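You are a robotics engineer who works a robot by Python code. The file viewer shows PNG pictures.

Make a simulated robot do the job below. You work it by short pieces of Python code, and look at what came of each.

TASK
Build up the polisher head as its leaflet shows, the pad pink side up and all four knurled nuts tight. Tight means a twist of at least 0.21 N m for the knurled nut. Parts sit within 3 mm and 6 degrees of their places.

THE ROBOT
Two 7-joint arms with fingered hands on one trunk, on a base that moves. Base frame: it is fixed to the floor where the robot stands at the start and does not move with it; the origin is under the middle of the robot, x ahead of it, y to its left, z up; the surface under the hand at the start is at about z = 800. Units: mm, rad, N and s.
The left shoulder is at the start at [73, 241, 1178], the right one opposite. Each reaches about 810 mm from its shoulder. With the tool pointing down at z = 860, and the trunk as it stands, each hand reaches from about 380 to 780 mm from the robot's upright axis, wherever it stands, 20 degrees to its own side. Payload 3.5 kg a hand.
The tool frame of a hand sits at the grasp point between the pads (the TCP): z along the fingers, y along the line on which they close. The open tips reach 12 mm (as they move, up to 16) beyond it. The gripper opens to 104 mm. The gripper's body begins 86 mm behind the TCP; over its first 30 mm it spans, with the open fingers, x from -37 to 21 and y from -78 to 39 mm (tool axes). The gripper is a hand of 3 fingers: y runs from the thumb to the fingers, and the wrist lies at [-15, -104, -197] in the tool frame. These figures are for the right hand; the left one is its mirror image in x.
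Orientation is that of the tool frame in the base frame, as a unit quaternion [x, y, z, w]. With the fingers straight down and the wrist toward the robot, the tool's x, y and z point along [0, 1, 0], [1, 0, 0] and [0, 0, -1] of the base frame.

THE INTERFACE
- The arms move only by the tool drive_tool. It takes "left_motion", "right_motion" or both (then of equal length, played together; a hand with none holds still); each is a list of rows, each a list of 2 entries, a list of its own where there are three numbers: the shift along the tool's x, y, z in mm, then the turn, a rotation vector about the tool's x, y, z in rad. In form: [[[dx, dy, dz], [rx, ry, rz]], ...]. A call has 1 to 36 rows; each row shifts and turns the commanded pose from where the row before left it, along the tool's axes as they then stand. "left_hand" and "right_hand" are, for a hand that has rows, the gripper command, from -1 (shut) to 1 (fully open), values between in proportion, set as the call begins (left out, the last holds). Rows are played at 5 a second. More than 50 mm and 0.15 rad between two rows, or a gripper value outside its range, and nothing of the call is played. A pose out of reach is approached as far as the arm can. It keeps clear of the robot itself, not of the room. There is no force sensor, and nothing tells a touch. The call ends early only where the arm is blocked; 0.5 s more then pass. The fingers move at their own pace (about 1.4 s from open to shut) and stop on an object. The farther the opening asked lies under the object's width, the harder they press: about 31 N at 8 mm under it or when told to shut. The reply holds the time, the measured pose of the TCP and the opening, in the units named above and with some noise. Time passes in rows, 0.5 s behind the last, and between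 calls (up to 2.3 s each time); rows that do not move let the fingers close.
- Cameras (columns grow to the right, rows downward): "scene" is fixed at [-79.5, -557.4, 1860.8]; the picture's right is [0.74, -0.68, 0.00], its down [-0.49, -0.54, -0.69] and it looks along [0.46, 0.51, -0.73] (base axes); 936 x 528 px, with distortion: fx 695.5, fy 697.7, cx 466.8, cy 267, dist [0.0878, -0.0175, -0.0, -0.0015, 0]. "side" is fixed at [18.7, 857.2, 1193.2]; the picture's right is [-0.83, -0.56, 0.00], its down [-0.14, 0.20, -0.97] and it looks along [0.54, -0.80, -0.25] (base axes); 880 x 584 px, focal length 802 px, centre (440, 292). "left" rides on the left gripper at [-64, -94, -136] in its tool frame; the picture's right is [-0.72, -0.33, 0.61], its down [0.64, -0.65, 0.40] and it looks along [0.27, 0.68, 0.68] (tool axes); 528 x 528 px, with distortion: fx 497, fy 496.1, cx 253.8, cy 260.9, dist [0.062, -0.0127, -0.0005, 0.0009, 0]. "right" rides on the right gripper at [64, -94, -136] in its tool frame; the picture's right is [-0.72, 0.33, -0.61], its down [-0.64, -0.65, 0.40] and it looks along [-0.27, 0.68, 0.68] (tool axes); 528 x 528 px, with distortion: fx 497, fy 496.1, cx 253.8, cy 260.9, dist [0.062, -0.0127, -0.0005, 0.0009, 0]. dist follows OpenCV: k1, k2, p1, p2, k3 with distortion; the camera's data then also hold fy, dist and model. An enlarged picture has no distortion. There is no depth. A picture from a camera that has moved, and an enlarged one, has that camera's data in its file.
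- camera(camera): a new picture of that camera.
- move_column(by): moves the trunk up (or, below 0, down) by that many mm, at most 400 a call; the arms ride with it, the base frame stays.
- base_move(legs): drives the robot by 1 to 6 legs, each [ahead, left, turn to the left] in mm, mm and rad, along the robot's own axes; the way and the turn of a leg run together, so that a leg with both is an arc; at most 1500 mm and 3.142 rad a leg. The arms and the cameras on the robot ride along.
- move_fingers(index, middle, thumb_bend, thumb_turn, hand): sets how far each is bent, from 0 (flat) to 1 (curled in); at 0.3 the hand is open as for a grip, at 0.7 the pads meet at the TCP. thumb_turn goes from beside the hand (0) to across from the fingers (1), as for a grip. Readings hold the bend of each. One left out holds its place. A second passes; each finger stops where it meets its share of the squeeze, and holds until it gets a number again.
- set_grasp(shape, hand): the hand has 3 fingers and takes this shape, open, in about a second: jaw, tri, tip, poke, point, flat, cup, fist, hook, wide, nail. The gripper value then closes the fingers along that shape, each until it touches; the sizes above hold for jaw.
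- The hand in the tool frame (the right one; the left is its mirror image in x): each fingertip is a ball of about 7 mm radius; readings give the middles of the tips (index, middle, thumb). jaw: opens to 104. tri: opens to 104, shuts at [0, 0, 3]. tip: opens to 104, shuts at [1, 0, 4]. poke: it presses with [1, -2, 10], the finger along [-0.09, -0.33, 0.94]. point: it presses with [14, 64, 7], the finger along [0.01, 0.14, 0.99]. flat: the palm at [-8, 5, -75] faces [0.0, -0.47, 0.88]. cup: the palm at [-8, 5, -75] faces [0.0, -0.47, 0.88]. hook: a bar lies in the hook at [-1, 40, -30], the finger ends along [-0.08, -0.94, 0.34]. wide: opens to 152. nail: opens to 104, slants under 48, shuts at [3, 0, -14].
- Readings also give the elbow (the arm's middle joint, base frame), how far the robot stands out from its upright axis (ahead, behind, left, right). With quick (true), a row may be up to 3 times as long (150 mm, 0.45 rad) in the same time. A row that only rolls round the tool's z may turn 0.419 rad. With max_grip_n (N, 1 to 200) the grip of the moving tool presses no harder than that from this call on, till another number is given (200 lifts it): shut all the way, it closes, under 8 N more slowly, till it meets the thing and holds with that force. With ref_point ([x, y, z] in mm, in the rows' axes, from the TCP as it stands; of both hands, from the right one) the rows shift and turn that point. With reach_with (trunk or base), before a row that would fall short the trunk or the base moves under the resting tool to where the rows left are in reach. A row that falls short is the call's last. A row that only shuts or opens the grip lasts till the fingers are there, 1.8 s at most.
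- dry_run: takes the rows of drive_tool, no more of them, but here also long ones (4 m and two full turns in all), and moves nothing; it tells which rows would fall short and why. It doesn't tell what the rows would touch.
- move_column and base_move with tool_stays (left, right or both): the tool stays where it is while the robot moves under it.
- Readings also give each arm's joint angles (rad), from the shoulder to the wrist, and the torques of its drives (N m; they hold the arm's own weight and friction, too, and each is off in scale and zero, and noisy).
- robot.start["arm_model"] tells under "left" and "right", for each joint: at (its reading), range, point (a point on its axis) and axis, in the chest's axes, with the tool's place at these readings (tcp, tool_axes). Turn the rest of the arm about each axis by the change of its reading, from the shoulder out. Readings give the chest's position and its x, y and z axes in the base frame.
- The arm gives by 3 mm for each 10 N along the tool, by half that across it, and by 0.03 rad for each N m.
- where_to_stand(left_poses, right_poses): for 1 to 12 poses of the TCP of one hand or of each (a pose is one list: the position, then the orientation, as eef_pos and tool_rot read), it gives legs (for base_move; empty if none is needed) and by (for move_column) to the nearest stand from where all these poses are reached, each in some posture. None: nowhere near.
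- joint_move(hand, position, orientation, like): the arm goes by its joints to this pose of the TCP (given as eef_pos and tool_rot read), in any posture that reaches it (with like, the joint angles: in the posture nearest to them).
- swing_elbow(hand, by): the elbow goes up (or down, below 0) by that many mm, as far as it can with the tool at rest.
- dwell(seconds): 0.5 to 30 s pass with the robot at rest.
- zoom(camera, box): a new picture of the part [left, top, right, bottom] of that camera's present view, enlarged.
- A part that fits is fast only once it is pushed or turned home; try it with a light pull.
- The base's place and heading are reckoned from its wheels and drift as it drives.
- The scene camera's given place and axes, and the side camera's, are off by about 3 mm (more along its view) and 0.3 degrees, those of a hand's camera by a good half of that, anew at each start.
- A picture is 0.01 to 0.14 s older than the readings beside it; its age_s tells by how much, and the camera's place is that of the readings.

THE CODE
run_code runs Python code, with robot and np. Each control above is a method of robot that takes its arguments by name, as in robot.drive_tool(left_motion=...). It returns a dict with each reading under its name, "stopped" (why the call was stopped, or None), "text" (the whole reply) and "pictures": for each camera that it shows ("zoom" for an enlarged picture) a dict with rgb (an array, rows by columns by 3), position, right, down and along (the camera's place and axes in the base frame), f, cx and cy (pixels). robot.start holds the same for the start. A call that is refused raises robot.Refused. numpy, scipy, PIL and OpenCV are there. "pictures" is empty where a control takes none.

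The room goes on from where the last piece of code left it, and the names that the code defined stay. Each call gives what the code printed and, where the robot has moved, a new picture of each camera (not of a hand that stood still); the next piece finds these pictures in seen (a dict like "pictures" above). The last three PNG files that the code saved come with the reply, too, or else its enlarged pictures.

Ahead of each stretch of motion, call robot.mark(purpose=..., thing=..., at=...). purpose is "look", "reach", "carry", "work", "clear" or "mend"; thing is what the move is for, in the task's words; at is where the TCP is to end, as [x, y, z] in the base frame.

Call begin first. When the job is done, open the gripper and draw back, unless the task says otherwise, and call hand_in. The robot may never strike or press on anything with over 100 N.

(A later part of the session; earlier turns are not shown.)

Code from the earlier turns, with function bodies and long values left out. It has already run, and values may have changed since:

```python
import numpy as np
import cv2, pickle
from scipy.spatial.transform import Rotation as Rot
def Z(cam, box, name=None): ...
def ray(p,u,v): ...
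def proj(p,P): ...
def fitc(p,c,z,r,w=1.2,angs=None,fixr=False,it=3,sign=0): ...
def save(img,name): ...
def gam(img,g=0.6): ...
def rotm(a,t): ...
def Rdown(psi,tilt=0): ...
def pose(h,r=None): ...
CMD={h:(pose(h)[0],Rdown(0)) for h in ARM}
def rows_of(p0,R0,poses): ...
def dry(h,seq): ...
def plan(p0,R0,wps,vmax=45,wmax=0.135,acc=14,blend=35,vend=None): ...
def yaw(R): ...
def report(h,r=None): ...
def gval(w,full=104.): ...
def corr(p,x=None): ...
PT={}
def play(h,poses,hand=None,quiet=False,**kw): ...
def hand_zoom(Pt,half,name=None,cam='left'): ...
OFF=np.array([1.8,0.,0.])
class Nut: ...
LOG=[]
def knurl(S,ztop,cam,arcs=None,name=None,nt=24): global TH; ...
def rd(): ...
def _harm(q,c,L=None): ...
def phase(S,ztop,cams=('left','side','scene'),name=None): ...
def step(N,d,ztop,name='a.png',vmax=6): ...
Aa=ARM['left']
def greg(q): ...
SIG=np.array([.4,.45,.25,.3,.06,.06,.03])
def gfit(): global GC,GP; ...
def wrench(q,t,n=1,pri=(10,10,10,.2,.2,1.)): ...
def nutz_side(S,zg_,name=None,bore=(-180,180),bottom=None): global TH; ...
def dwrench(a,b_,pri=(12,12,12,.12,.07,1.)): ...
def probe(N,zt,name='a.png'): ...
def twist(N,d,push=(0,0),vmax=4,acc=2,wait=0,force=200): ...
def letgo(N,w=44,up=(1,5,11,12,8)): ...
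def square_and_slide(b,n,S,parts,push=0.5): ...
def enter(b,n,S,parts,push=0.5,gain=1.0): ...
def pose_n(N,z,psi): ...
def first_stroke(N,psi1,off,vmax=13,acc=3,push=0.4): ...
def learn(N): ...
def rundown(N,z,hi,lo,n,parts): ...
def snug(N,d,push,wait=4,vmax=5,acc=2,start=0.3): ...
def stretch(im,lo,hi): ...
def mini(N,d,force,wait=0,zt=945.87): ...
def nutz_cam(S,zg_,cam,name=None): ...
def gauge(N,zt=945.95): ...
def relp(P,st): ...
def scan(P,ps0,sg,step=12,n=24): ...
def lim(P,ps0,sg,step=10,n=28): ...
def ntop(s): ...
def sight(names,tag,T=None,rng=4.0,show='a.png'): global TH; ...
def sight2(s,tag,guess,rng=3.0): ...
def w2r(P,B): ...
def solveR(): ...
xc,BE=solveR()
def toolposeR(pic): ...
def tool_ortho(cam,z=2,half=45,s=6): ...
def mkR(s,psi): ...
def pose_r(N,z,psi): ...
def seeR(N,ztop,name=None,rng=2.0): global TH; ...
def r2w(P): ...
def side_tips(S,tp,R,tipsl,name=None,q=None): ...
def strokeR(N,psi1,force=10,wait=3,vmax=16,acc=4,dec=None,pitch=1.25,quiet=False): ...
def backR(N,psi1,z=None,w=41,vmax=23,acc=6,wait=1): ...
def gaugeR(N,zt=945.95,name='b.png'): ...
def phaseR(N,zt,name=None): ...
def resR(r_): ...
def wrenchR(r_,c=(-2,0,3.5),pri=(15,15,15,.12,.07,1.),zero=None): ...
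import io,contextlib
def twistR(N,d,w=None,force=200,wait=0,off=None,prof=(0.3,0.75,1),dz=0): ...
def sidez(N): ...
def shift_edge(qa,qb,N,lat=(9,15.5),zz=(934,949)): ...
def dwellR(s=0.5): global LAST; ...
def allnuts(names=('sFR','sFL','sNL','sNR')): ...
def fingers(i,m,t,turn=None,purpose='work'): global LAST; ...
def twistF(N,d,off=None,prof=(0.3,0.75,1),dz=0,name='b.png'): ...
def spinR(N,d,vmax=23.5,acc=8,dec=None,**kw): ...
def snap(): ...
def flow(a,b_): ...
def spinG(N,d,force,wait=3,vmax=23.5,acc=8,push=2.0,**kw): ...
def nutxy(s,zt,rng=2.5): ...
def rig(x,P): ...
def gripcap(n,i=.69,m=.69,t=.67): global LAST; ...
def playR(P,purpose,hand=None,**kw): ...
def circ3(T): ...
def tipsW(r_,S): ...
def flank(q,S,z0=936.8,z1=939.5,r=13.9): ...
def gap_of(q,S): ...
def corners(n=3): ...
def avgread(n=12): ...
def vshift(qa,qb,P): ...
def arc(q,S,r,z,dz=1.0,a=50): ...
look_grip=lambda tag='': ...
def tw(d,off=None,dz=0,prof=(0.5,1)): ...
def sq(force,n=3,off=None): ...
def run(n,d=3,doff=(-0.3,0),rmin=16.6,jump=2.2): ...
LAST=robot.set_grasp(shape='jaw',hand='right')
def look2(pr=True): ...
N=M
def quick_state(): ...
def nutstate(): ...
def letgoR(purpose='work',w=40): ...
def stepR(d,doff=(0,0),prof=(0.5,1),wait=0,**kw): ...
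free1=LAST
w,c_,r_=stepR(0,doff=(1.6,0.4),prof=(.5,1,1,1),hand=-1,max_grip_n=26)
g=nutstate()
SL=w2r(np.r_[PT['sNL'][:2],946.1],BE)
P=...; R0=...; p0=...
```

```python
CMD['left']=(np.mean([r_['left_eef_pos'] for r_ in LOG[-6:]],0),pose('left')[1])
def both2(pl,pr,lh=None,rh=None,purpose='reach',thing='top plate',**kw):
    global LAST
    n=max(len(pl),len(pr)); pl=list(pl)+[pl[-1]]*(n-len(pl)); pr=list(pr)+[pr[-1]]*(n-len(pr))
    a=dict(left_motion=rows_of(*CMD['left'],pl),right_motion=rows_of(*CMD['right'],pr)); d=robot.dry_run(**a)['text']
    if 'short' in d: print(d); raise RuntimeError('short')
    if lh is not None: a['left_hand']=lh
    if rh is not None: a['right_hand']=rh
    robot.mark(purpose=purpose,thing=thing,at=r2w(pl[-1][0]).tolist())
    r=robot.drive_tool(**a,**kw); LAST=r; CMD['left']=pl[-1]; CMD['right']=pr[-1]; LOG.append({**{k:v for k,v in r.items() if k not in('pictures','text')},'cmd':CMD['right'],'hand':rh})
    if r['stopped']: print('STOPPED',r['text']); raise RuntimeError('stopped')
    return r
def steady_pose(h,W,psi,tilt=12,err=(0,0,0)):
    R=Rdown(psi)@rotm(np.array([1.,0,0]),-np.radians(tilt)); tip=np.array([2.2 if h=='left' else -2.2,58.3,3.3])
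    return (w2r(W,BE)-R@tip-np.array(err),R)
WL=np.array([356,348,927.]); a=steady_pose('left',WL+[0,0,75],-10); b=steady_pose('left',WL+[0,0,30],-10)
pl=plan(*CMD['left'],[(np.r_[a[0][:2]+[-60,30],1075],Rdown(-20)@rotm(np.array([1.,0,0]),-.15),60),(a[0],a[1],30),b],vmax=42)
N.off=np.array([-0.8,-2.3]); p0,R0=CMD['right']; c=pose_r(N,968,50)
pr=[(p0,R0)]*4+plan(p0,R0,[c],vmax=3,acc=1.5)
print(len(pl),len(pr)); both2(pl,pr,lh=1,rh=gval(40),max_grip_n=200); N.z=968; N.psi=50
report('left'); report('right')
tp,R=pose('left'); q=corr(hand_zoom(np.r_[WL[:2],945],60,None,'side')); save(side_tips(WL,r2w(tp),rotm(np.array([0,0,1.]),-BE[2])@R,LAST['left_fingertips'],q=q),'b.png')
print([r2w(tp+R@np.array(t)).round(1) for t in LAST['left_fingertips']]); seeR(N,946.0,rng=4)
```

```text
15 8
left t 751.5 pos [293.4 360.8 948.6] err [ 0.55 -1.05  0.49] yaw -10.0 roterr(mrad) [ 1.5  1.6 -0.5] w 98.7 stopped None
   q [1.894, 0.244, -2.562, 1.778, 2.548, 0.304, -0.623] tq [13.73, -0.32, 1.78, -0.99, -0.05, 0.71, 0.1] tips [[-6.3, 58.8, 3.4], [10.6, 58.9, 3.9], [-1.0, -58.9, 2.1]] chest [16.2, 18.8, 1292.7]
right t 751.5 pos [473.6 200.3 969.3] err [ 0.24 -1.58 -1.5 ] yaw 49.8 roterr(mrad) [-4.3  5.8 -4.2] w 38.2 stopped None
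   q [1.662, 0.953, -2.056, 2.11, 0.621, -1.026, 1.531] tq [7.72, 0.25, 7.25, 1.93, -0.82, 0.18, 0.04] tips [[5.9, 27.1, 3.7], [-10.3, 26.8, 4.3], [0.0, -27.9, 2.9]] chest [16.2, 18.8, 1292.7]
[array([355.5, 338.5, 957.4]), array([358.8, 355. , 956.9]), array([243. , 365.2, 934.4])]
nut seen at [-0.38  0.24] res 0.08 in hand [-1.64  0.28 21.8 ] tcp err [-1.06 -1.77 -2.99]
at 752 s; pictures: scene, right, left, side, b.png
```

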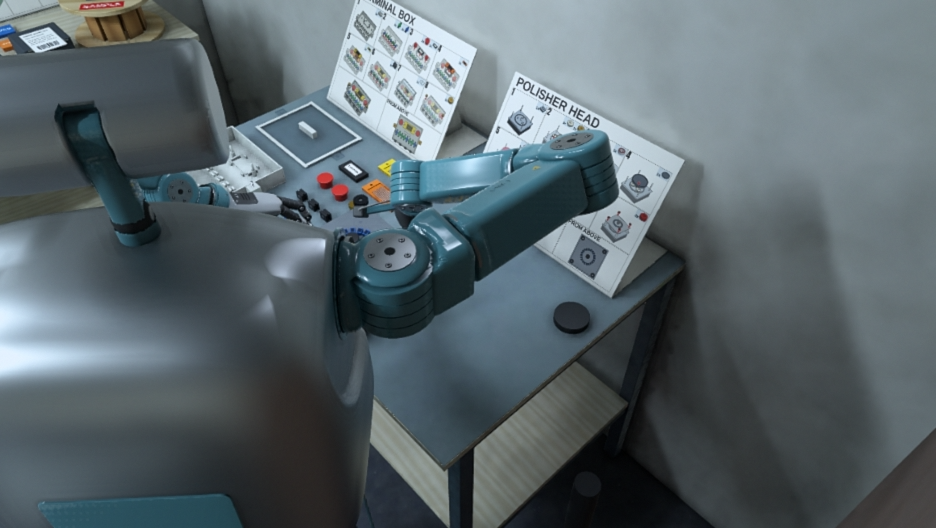

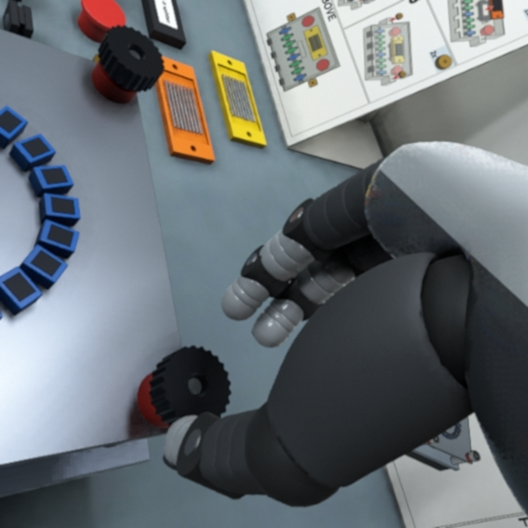

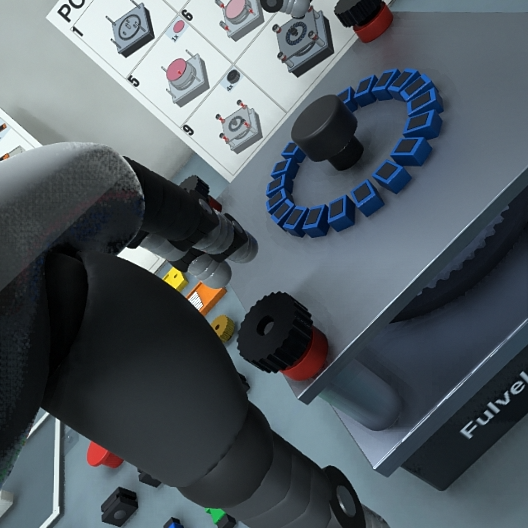

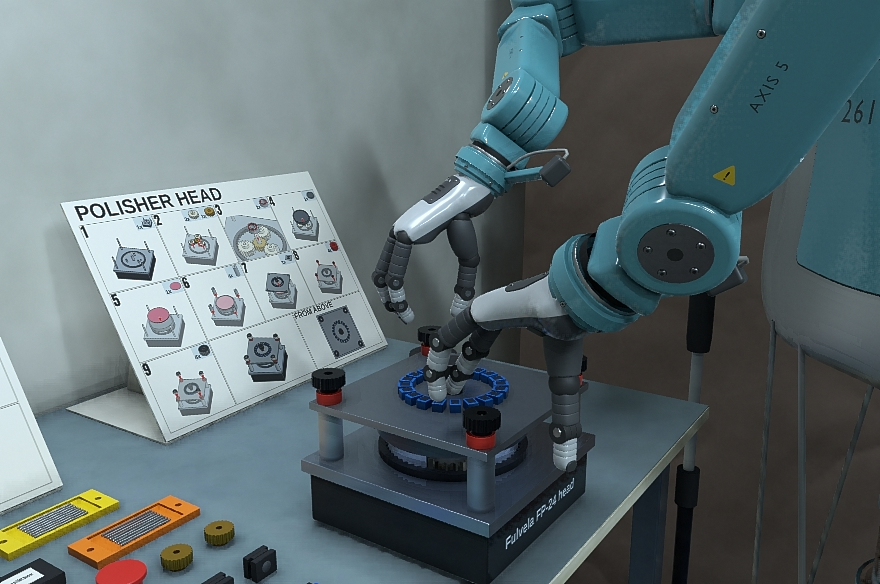

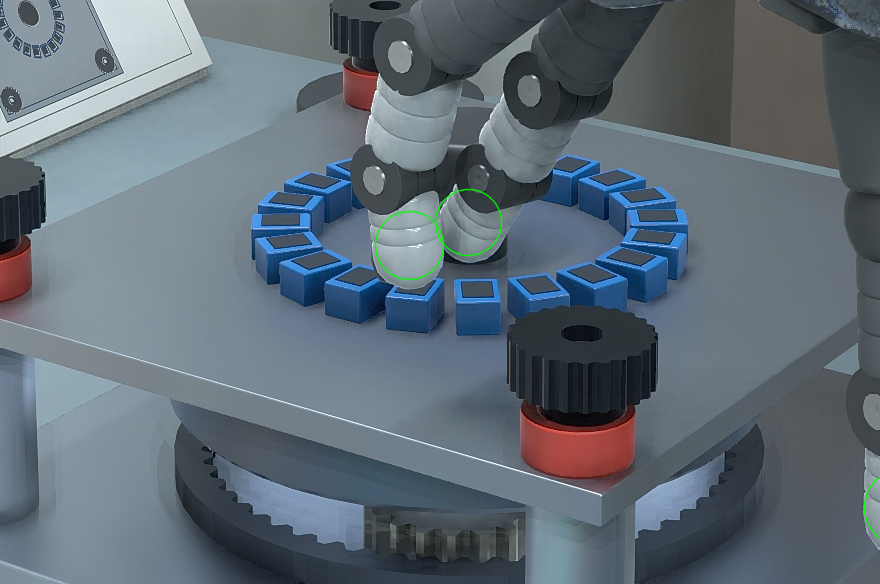

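```python
freeL=LAST
N.off=np.array([-0.8,-2.6]); pl=[steady_pose('left',WL+[0,0,z],-10) for z in (25,16,8,3,0,-2,-3.5)]
pr=[pose_r(N,z,50) for z in (965,959,952,947,944.5,944,944)]
both2(pl,pr); N.z=944; free1=LAST
report('left'); r=np.array(LAST['left_joint torques'])-freeL['left_joint torques']; print(r.round(2))
def forceL(r_,z_):
    q=np.array(r_['left_joint angles']); r=(np.array(r_['left_joint torques'])-greg(q)@GP)-(np.array(z_['left_joint torques'])-greg(np.array(z_['left_joint angles']))@GP)
    p,Rt_,AX,Pn=Aa.fk(q,True); c=p+Rt_@np.array([2,58,10.]); J=np.cross(AX,(c-Pn)/1000)@Rt_; W=1/SIG
    f=np.linalg.lstsq(J*W[:,None],r*W,rcond=None)[0]; print('left tips press (tool axes)',f.round(1)); return f
forceL(LAST,freeL); allnuts(); seeR(N,946.0,rng=3); hand_zoom(np.r_[WL[:2],935],45,'b.png','side');
```

```text
left t 753.4 pos [293.8 362.4 917.2] err [0.95 0.55 2.59] yaw -10.2 roterr(mrad) [  2.9 -15.6  -1.6] w 97.4 stopped None
   q [1.78, 0.251, -2.545, 1.703, 2.484, 0.325, -0.628] tq [11.36, -0.47, 0.89, -0.72, 0.21, -0.02, 0.05] tips [[-6.3, 58.8, 3.4], [10.9, 60.9, 2.4], [-1.0, -58.9, 2.1]] chest [15.2, 17.7, 1293.1]
[-2.37 -0.15 -0.89  0.27  0.26 -0.73 -0.05]
left tips press (tool axes) [0.1 1.2 7.2]
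753.4 {'sFR': (np.float64(-0.264), (3.7, 0.17)), 'sFL': (np.float64(-0.244), (8.0, 0.177)), 'sNL': (np.float64(-0.123), (10.9, 0.156)), 'sNR': (np.float64(0.147), (2.0, 0.014))}
nut seen at [-0.48 -0.39] res 0.07 in hand [-1.48  0.28 -1.25] tcp err [-1.35 -2.76 -2.05]
at 758 s; pictures: scene, right, left, side, b.png
```

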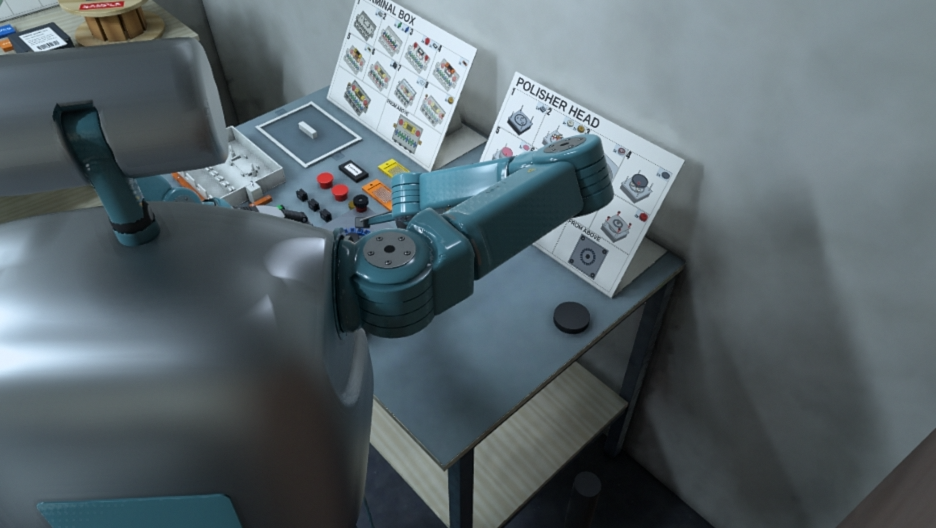

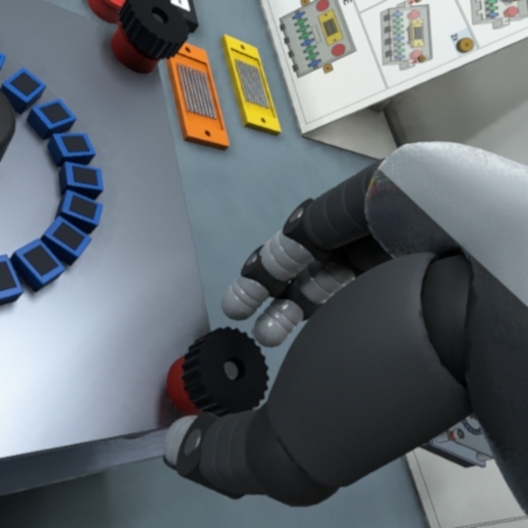

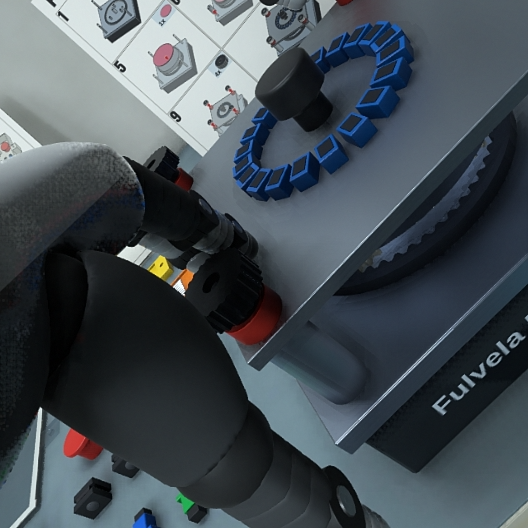

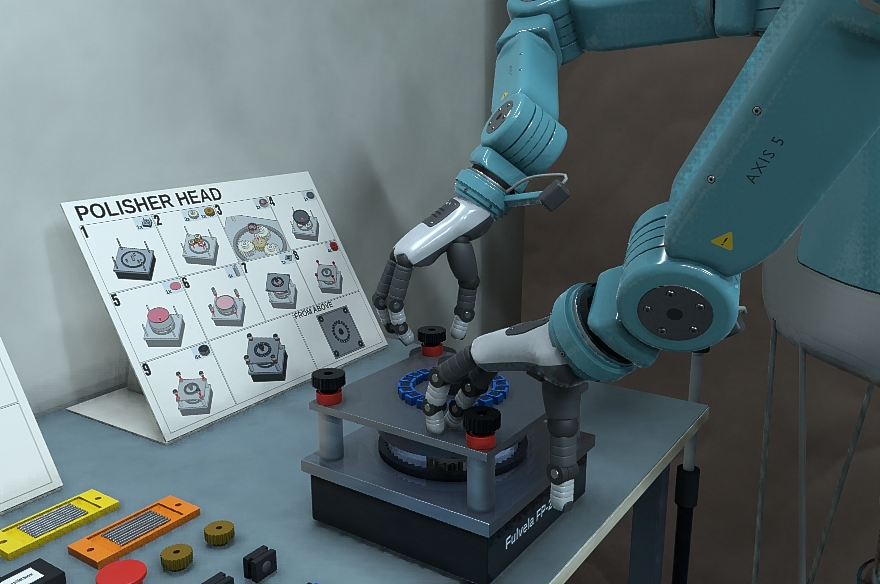

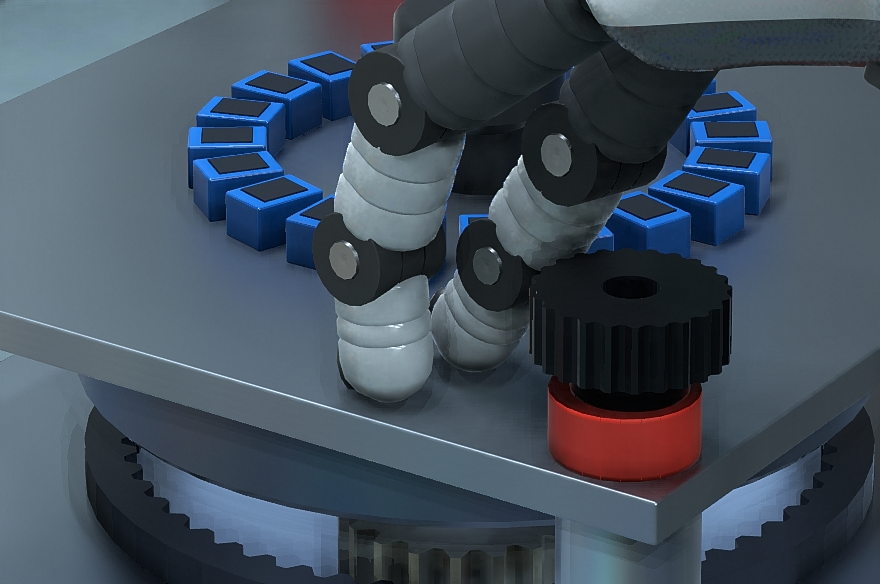

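```python
allnuts(('sFR','sFL'))
w,c_,r_=stepR(0,doff=(0,-0.7),prof=(.5,1,1,1),hand=-1,max_grip_n=10); g=nutstate()
if not 18.0<r_<20.4: letgoR('mend'); print('let go')
else:
    w,c_,r_=stepR(0,prof=(1,1),hand=-1,max_grip_n=24); g=nutstate()
    if not 17.4<r_<19.9: letgoR('mend'); print('let go')
save(gam(g[2]['rgb'],.7),'b.png')
```

```text
753.4 {'sFR': (np.float64(-0.267), (3.7, 0.17)), 'sFL': (np.float64(-0.245), (8.0, 0.177))}
763.6 psi 50 [0.7, 0.69, 0.62] [[6.2, 4.7, 4.5], [-10.6, 9.1, 4.1], [0.6, -18.0, 3.0]] w 10.3 | F [-0.5 -7.6 18.6] Mz 0.05 circle [-5.2 -4.5] 14.7
      nut gap -0.258 phase 7.1 (0.05)
let go
at 765 s; pictures: scene, side, b.png
```

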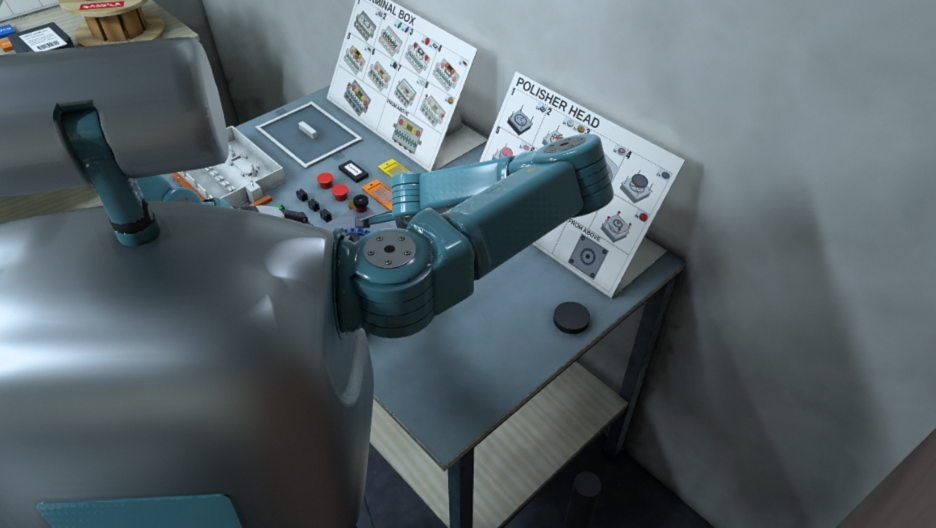

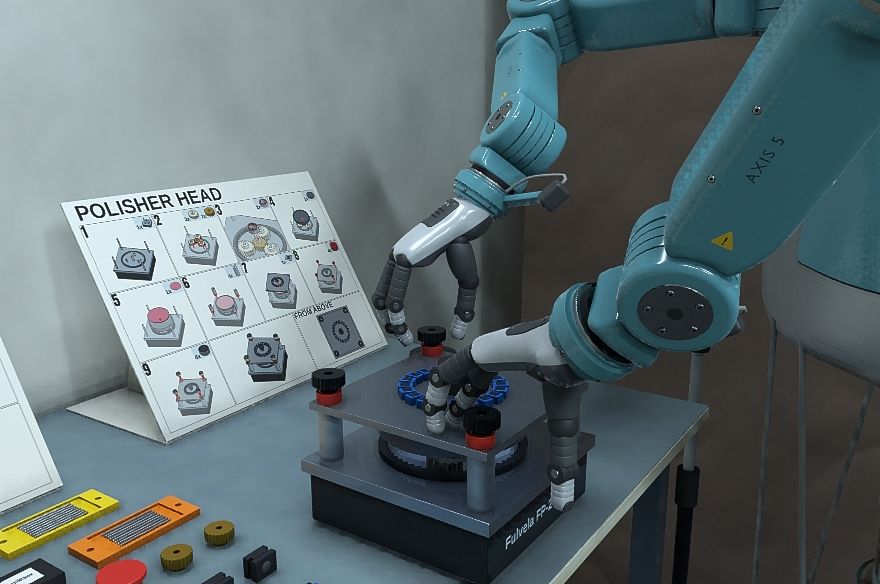

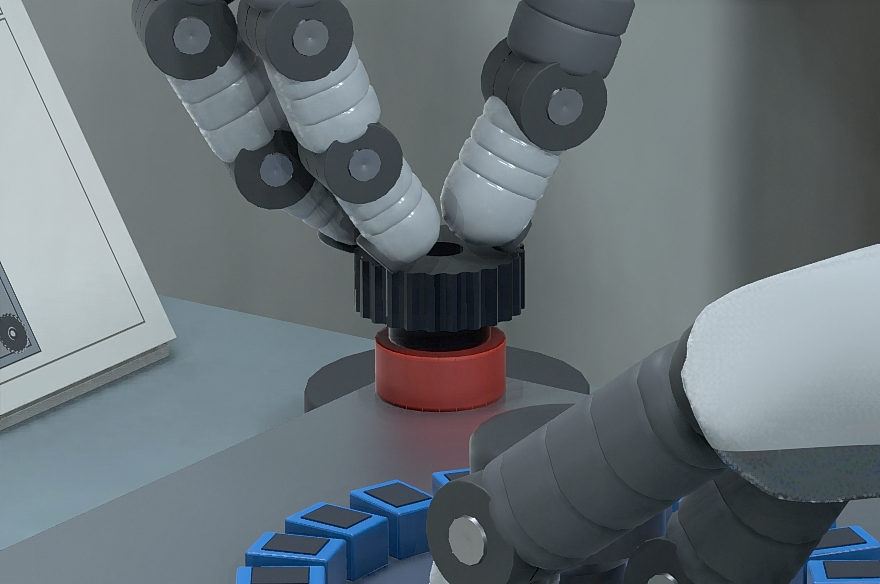

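```python
import time
print(LAST['clock'],LAST['right_fingertips'],LAST['left_fingertips'],pose('right')[0]-CMD['right'][0]); forceL(LAST,freeL)
t0=time.time(); A=[]
for k in range(3):
    r=robot.camera(camera='side'); print(r['taken'] if 'taken' in r else '',round(time.time()-t0,1))
    A.append(Z('side',[290,340,610,552]))
allnuts(('sFR','sFL','sNL'))
d=np.abs(cv2.GaussianBlur(A[2]['rgb'].astype('f4')-A[0]['rgb'],(0,0),1.2)).mean(2); save(np.clip(d*25,0,255).astype('u1')[...,None].repeat(3,2),'d.png'); save(A[2]['rgb'],'a.png')
```

```text
765.3 [[5.7, 27.1, 5.1], [-11.5, 26.3, 4.4], [0.3, -29.1, 3.1]] [[-5.9, 57.9, 3.6], [11.1, 61.3, 4.0], [-1.0, -58.9, 2.1]] [-1.1  -1.64 -0.6 ]
left tips press (tool axes) [0.1 1.3 7.6]
 13.7
 17.9
 22.0
765.3 {'sFR': (np.float64(-0.253), (9.5, 0.169)), 'sFL': (np.float64(-0.24), (8.0, 0.177)), 'sNL': (np.float64(-0.118), (10.8, 0.156))}
at 770 s; pictures: d.png, a.png
```

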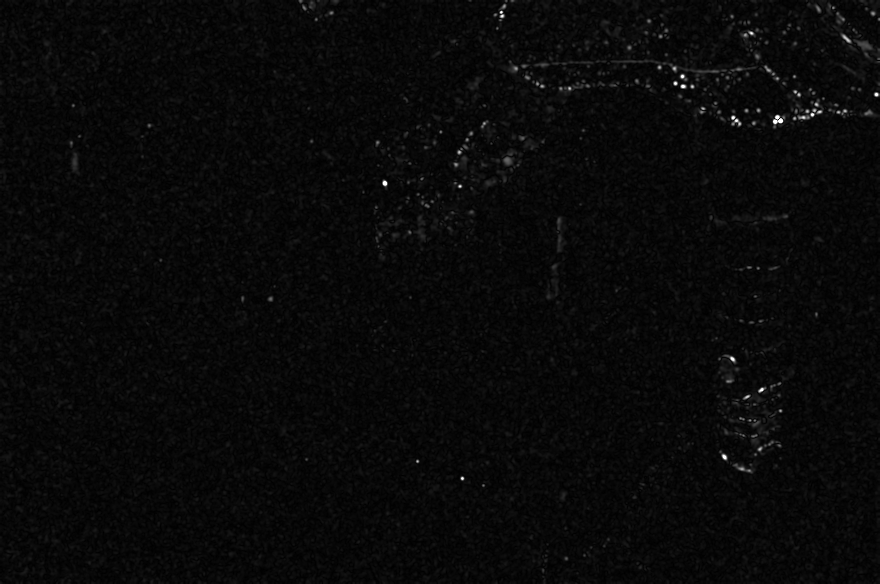

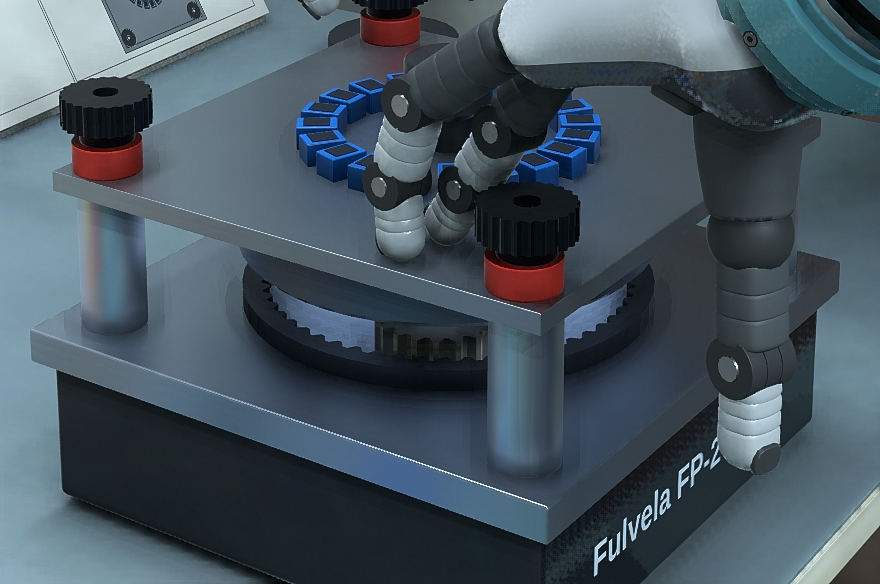

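```python
import time
for i,l in enumerate(LOG):
    try:
        T=np.array(l['right_fingertips']); c_,r_=circ3(T)
        p=r2w(np.array(l['right_eef_pos']))
        print(i,l['clock'],l['right_shape'],l['hand'] if not isinstance(l['hand'],float) else round(l['hand'],2),p.round(1),'w',l['right_gripper_width'],T.tolist(),c_,r_)
    except Exception as e: print(i,'err',e)
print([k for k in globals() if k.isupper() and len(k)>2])
```

```text
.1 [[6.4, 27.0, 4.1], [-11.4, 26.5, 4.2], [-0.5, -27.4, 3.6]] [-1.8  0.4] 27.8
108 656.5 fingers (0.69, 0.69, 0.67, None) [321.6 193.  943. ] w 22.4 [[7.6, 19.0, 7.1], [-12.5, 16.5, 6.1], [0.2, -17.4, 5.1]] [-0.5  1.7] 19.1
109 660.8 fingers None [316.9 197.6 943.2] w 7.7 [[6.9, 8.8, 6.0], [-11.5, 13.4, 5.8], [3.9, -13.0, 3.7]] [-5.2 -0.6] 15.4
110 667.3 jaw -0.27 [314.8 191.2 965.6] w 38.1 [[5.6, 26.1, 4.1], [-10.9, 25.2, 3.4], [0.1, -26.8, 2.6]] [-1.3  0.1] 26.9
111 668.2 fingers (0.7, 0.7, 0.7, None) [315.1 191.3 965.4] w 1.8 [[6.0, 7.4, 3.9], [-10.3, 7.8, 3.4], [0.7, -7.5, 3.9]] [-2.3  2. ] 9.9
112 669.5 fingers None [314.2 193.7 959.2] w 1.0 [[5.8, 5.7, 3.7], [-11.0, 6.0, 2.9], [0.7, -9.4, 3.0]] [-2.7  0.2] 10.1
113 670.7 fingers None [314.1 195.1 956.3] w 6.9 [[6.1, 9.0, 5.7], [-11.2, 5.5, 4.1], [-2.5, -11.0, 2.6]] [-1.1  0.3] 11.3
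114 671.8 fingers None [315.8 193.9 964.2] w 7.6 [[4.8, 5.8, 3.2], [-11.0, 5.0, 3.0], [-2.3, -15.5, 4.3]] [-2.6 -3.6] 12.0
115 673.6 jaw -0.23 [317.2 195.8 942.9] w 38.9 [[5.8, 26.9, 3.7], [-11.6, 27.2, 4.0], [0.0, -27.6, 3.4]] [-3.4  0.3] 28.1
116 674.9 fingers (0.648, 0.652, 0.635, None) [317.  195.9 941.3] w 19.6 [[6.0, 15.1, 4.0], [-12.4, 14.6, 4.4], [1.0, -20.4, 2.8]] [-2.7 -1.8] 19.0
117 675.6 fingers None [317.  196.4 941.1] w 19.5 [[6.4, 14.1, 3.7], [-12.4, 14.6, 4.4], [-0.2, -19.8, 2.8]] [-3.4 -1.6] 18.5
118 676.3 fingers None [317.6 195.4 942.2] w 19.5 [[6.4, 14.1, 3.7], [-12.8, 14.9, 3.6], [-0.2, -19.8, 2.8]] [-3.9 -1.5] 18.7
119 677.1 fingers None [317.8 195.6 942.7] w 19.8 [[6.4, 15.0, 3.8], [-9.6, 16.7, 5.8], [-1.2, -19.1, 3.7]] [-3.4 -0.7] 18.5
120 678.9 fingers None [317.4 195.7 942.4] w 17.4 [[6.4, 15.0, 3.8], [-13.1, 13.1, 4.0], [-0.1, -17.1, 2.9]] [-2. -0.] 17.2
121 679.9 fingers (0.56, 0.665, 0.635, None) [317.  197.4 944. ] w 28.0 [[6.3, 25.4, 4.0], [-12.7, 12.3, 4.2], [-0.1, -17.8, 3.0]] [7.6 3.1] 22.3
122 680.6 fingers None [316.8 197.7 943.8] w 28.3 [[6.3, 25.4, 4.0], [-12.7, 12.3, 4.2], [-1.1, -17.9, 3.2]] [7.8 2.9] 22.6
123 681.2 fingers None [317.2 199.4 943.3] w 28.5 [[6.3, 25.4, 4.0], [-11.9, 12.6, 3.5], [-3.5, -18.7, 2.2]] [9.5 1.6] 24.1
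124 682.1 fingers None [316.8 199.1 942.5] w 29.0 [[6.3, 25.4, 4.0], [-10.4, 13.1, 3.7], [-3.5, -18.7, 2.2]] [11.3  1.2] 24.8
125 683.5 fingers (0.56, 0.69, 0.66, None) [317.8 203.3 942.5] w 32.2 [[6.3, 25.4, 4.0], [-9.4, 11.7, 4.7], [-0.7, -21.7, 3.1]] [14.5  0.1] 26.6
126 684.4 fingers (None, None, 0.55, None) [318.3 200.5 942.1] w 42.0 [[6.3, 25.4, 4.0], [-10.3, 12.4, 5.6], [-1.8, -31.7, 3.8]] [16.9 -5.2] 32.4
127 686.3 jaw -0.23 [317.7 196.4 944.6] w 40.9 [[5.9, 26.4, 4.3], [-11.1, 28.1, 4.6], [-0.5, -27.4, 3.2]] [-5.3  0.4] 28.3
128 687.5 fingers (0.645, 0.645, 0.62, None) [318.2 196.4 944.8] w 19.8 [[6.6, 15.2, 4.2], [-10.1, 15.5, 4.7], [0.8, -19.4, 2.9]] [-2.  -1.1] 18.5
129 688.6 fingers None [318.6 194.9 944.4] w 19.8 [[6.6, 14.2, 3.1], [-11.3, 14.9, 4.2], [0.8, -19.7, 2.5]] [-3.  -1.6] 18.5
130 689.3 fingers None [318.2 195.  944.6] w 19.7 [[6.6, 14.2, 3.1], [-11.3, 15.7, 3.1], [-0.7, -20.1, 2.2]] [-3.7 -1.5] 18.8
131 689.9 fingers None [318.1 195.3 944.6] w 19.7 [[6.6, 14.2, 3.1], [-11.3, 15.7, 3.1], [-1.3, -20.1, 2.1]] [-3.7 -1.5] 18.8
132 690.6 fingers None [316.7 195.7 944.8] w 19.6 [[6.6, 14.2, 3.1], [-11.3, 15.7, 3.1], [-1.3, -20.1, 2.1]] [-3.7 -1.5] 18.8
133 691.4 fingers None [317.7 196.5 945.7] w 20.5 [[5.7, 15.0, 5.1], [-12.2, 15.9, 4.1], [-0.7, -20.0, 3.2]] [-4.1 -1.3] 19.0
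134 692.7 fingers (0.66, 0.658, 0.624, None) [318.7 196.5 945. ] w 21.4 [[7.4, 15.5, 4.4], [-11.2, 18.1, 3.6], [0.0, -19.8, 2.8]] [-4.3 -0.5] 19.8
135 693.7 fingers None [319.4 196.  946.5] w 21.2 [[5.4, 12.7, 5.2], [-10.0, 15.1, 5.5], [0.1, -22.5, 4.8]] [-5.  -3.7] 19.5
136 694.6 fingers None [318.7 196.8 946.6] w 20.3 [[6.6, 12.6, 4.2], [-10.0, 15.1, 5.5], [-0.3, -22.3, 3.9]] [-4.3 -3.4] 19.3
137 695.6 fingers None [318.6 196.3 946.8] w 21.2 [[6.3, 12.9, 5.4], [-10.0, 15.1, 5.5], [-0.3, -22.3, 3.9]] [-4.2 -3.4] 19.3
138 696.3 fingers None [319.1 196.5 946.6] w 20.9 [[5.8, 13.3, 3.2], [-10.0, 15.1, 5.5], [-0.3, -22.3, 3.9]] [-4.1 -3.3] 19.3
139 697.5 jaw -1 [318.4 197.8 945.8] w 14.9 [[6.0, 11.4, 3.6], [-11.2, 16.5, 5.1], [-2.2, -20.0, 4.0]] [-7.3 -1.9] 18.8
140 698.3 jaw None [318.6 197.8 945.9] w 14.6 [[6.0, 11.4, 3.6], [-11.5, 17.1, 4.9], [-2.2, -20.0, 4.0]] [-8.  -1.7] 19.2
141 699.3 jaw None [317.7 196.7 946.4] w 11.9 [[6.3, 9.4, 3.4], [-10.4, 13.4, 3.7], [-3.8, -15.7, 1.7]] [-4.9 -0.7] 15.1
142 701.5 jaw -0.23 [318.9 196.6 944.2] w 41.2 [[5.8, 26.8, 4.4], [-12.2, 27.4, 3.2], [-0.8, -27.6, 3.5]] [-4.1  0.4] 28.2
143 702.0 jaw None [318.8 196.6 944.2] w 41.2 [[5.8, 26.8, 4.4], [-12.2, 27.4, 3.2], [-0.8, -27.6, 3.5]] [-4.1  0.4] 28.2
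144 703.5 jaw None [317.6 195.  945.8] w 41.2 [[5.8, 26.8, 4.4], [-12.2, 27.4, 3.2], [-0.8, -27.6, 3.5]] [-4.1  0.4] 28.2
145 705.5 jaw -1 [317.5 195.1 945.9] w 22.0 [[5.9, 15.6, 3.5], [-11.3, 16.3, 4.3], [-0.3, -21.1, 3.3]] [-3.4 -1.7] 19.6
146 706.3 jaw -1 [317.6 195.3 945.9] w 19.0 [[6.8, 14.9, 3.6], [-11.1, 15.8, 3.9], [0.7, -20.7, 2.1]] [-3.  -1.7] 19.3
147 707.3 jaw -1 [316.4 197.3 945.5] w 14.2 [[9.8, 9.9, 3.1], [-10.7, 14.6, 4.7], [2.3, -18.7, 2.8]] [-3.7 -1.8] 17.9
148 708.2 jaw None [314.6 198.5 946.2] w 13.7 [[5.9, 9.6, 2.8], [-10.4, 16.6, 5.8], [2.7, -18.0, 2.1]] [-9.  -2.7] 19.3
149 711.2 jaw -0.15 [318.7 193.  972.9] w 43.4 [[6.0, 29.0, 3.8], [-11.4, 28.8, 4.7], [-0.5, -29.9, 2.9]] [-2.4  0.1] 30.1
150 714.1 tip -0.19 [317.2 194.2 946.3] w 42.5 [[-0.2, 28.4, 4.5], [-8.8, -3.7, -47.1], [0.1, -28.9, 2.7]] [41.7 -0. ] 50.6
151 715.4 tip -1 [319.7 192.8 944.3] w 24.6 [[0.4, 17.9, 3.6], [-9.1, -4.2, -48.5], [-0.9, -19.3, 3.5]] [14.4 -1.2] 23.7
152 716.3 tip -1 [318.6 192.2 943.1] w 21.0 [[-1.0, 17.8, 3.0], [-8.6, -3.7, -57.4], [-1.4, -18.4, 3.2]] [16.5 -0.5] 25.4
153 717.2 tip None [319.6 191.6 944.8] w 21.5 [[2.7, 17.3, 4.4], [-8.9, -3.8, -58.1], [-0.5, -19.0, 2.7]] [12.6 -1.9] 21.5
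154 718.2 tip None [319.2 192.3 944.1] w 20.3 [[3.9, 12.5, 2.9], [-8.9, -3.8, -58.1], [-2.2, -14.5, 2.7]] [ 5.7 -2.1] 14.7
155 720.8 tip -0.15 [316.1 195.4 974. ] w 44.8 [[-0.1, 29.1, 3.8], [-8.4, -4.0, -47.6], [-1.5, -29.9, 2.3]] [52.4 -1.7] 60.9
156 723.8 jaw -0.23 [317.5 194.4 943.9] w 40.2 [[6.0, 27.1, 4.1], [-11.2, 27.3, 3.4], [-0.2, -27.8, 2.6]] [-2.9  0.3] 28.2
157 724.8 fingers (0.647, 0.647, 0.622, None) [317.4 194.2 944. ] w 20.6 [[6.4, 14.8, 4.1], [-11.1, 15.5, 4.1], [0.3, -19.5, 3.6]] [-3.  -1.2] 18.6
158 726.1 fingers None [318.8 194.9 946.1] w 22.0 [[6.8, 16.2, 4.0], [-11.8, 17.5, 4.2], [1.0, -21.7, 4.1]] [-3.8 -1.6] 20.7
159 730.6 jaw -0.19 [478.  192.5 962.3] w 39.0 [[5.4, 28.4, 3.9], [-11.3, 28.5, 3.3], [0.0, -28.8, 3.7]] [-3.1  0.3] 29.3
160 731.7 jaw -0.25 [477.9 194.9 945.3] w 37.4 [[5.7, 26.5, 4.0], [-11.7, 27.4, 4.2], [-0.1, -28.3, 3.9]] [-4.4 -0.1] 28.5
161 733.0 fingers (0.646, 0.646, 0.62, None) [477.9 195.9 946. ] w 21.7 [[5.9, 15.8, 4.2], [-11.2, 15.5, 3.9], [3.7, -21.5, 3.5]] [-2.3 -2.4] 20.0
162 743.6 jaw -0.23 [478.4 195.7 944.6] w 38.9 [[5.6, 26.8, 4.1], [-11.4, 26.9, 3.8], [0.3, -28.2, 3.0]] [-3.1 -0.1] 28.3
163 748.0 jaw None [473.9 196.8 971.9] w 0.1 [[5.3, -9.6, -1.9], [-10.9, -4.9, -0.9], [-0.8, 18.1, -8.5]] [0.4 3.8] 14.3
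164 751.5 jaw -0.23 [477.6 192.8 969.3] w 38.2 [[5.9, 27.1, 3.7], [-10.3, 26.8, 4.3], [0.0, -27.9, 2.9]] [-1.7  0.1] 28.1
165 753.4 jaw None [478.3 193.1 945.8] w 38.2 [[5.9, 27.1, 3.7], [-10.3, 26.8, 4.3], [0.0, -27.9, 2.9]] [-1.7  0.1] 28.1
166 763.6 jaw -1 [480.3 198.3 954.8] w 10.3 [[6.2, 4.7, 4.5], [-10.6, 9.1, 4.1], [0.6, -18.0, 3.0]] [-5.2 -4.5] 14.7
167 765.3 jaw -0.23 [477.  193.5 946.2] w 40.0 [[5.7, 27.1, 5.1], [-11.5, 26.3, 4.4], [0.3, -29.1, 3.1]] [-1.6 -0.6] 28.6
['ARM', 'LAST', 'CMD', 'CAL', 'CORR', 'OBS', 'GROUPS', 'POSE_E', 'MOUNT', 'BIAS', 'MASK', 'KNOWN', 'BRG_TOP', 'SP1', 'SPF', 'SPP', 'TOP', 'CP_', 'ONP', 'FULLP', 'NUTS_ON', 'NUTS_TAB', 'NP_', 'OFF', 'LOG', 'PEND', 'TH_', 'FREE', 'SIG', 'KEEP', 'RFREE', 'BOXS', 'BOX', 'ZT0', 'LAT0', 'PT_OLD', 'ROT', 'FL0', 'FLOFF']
at 770 s; pictures: none, as the robot has not moved
```

```python
for i in (100,150,160,164,165,167): print(i,LOG[i]['clock'],LOG[i]['left_eef_pos'],LOG[i]['left_tool_rot'],LOG[i]['left_gripper_width'])
print(CMD['left'],CMD['right']); print(OFF,WL,N.__dict__); print(LAST['robot x, y, heading'],BE)
r=robot.camera(camera='scene'); save(r['pictures']['scene']['rgb'],'a.png'); r=robot.camera(camera='side'); save(r['pictures']['side']['rgb'],'b.png'); print(r.get('clock'))
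```

```text
100 635.5 [-98.6, 597.4, 1113.8] [0.986, 0.168, -0.001, -0.004] 42.6
150 714.1 [-98.1, 597.5, 1113.9] [0.986, 0.167, -0.001, -0.003] 42.6
160 731.7 [-99.0, 598.7, 1113.1] [0.986, 0.167, -0.001, -0.003] 42.6
164 751.5 [293.4, 360.8, 948.6] [0.762, 0.639, 0.067, 0.079] 98.7
165 753.4 [293.8, 362.4, 917.2] [0.762, 0.638, 0.074, 0.084] 97.4
167 765.3 [292.8, 361.9, 917.1] [0.762, 0.638, 0.074, 0.084] 97.3
(array([292.85, 361.85, 914.61]), array([[ 0.17,  0.96,  0.2 ],
       [ 0.98, -0.17, -0.04],
       [ 0.  ,  0.21, -0.98]])) (array([474.  , 202.64, 946.8 ]), array([[-0.77,  0.64,  0.  ],
       [ 0.64,  0.77,  0.  ],
       [ 0.  ,  0.  , -1.  ]]))
[1.8 0.  0. ] [356. 348. 927.] {'name': 'sFR', 'S': array([477.94, 191.47, 943.36]), 'Sr': array([474., 199.]), 'psi': 50, 'off': array([-0.8, -3.3]), 'err': {50.0: array([ 1.5, -0.6, -2.8])}, 'turned': 0, 'z': 944}
[-1.4, 4.4, 0.86] [-1.65  1.67  0.01]
None
at 773 s; pictures: a.png, b.png
```

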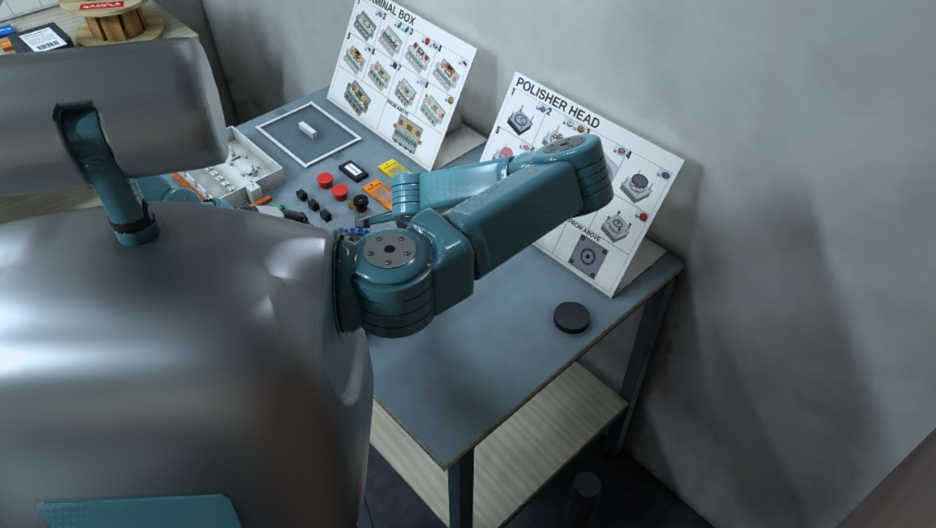

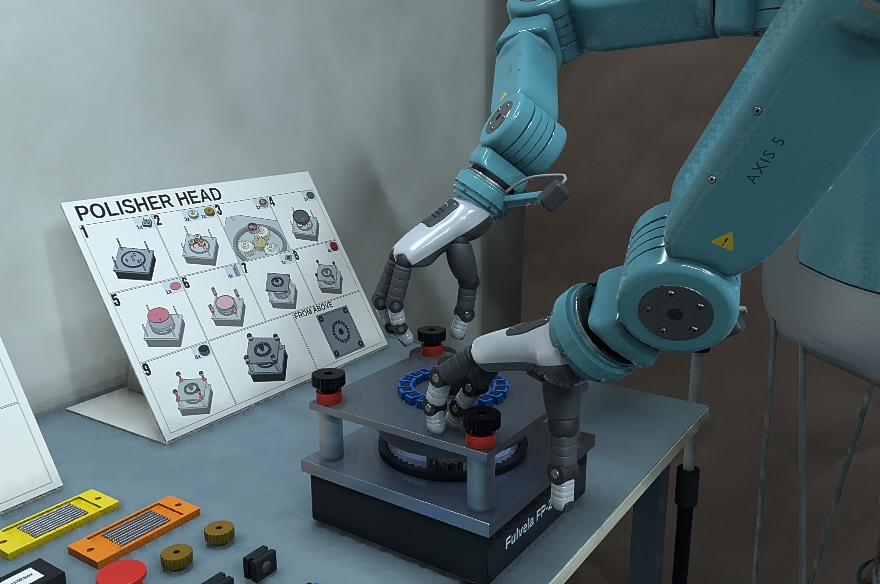

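```python
p0,R0=CMD['left']; Rp=Rot.from_quat([0.986,0.167,-0.001,-0.003]).as_matrix()
P=plan(p0,R0,[(p0+[0,0,130],R0,60),(np.array([-60,570,1110.]),Rp)])
print(dry('left',P)['text'][:200],len(P))
robot.mark(purpose='clear',thing='top plate',at=r2w(P[-1][0]).tolist()); play('left',P,quiet=True)
free1=LAST
print(LAST['clock'],LAST['stopped']); allnuts(); print(nutstate()[:2]); print(seeR(N,946.0,'a.png',rng=3)); print(robot.camera(camera='side')['text'][:300])
```

```text
every row is in reach
left fingertips at the last pose, as now bent (base frame): [[-46.0, 512.0, 1107.0], [-29.0, 515.0, 1106.0], [-80.0, 624.0, 1108.0]] 15
778.3 None
778.3 {'sFR': (np.float64(-0.155), (9.5, 0.165)), 'sFL': (np.float64(-0.171), (8.0, 0.168)), 'sNL': (np.float64(-0.069), (10.9, 0.174)), 'sNR': (np.float64(-0.072), (14.7, 0.16))}
      nut gap -0.155 phase 9.5 (0.17)
(np.float64(-0.15542373737241633), 9.536329757682871)
nut seen at [-0.18  0.23] res 0.1 in hand [-1.72 -0.62 -1.62] tcp err [-1.11 -1.83 -2.42]
(array([-1.72, -0.62, -1.62]), array([-1.11, -1.83, -2.42]), array([-0.18,  0.23,  0.  ]))
taken
at 784 s; pictures: scene, left, side, a.png
```

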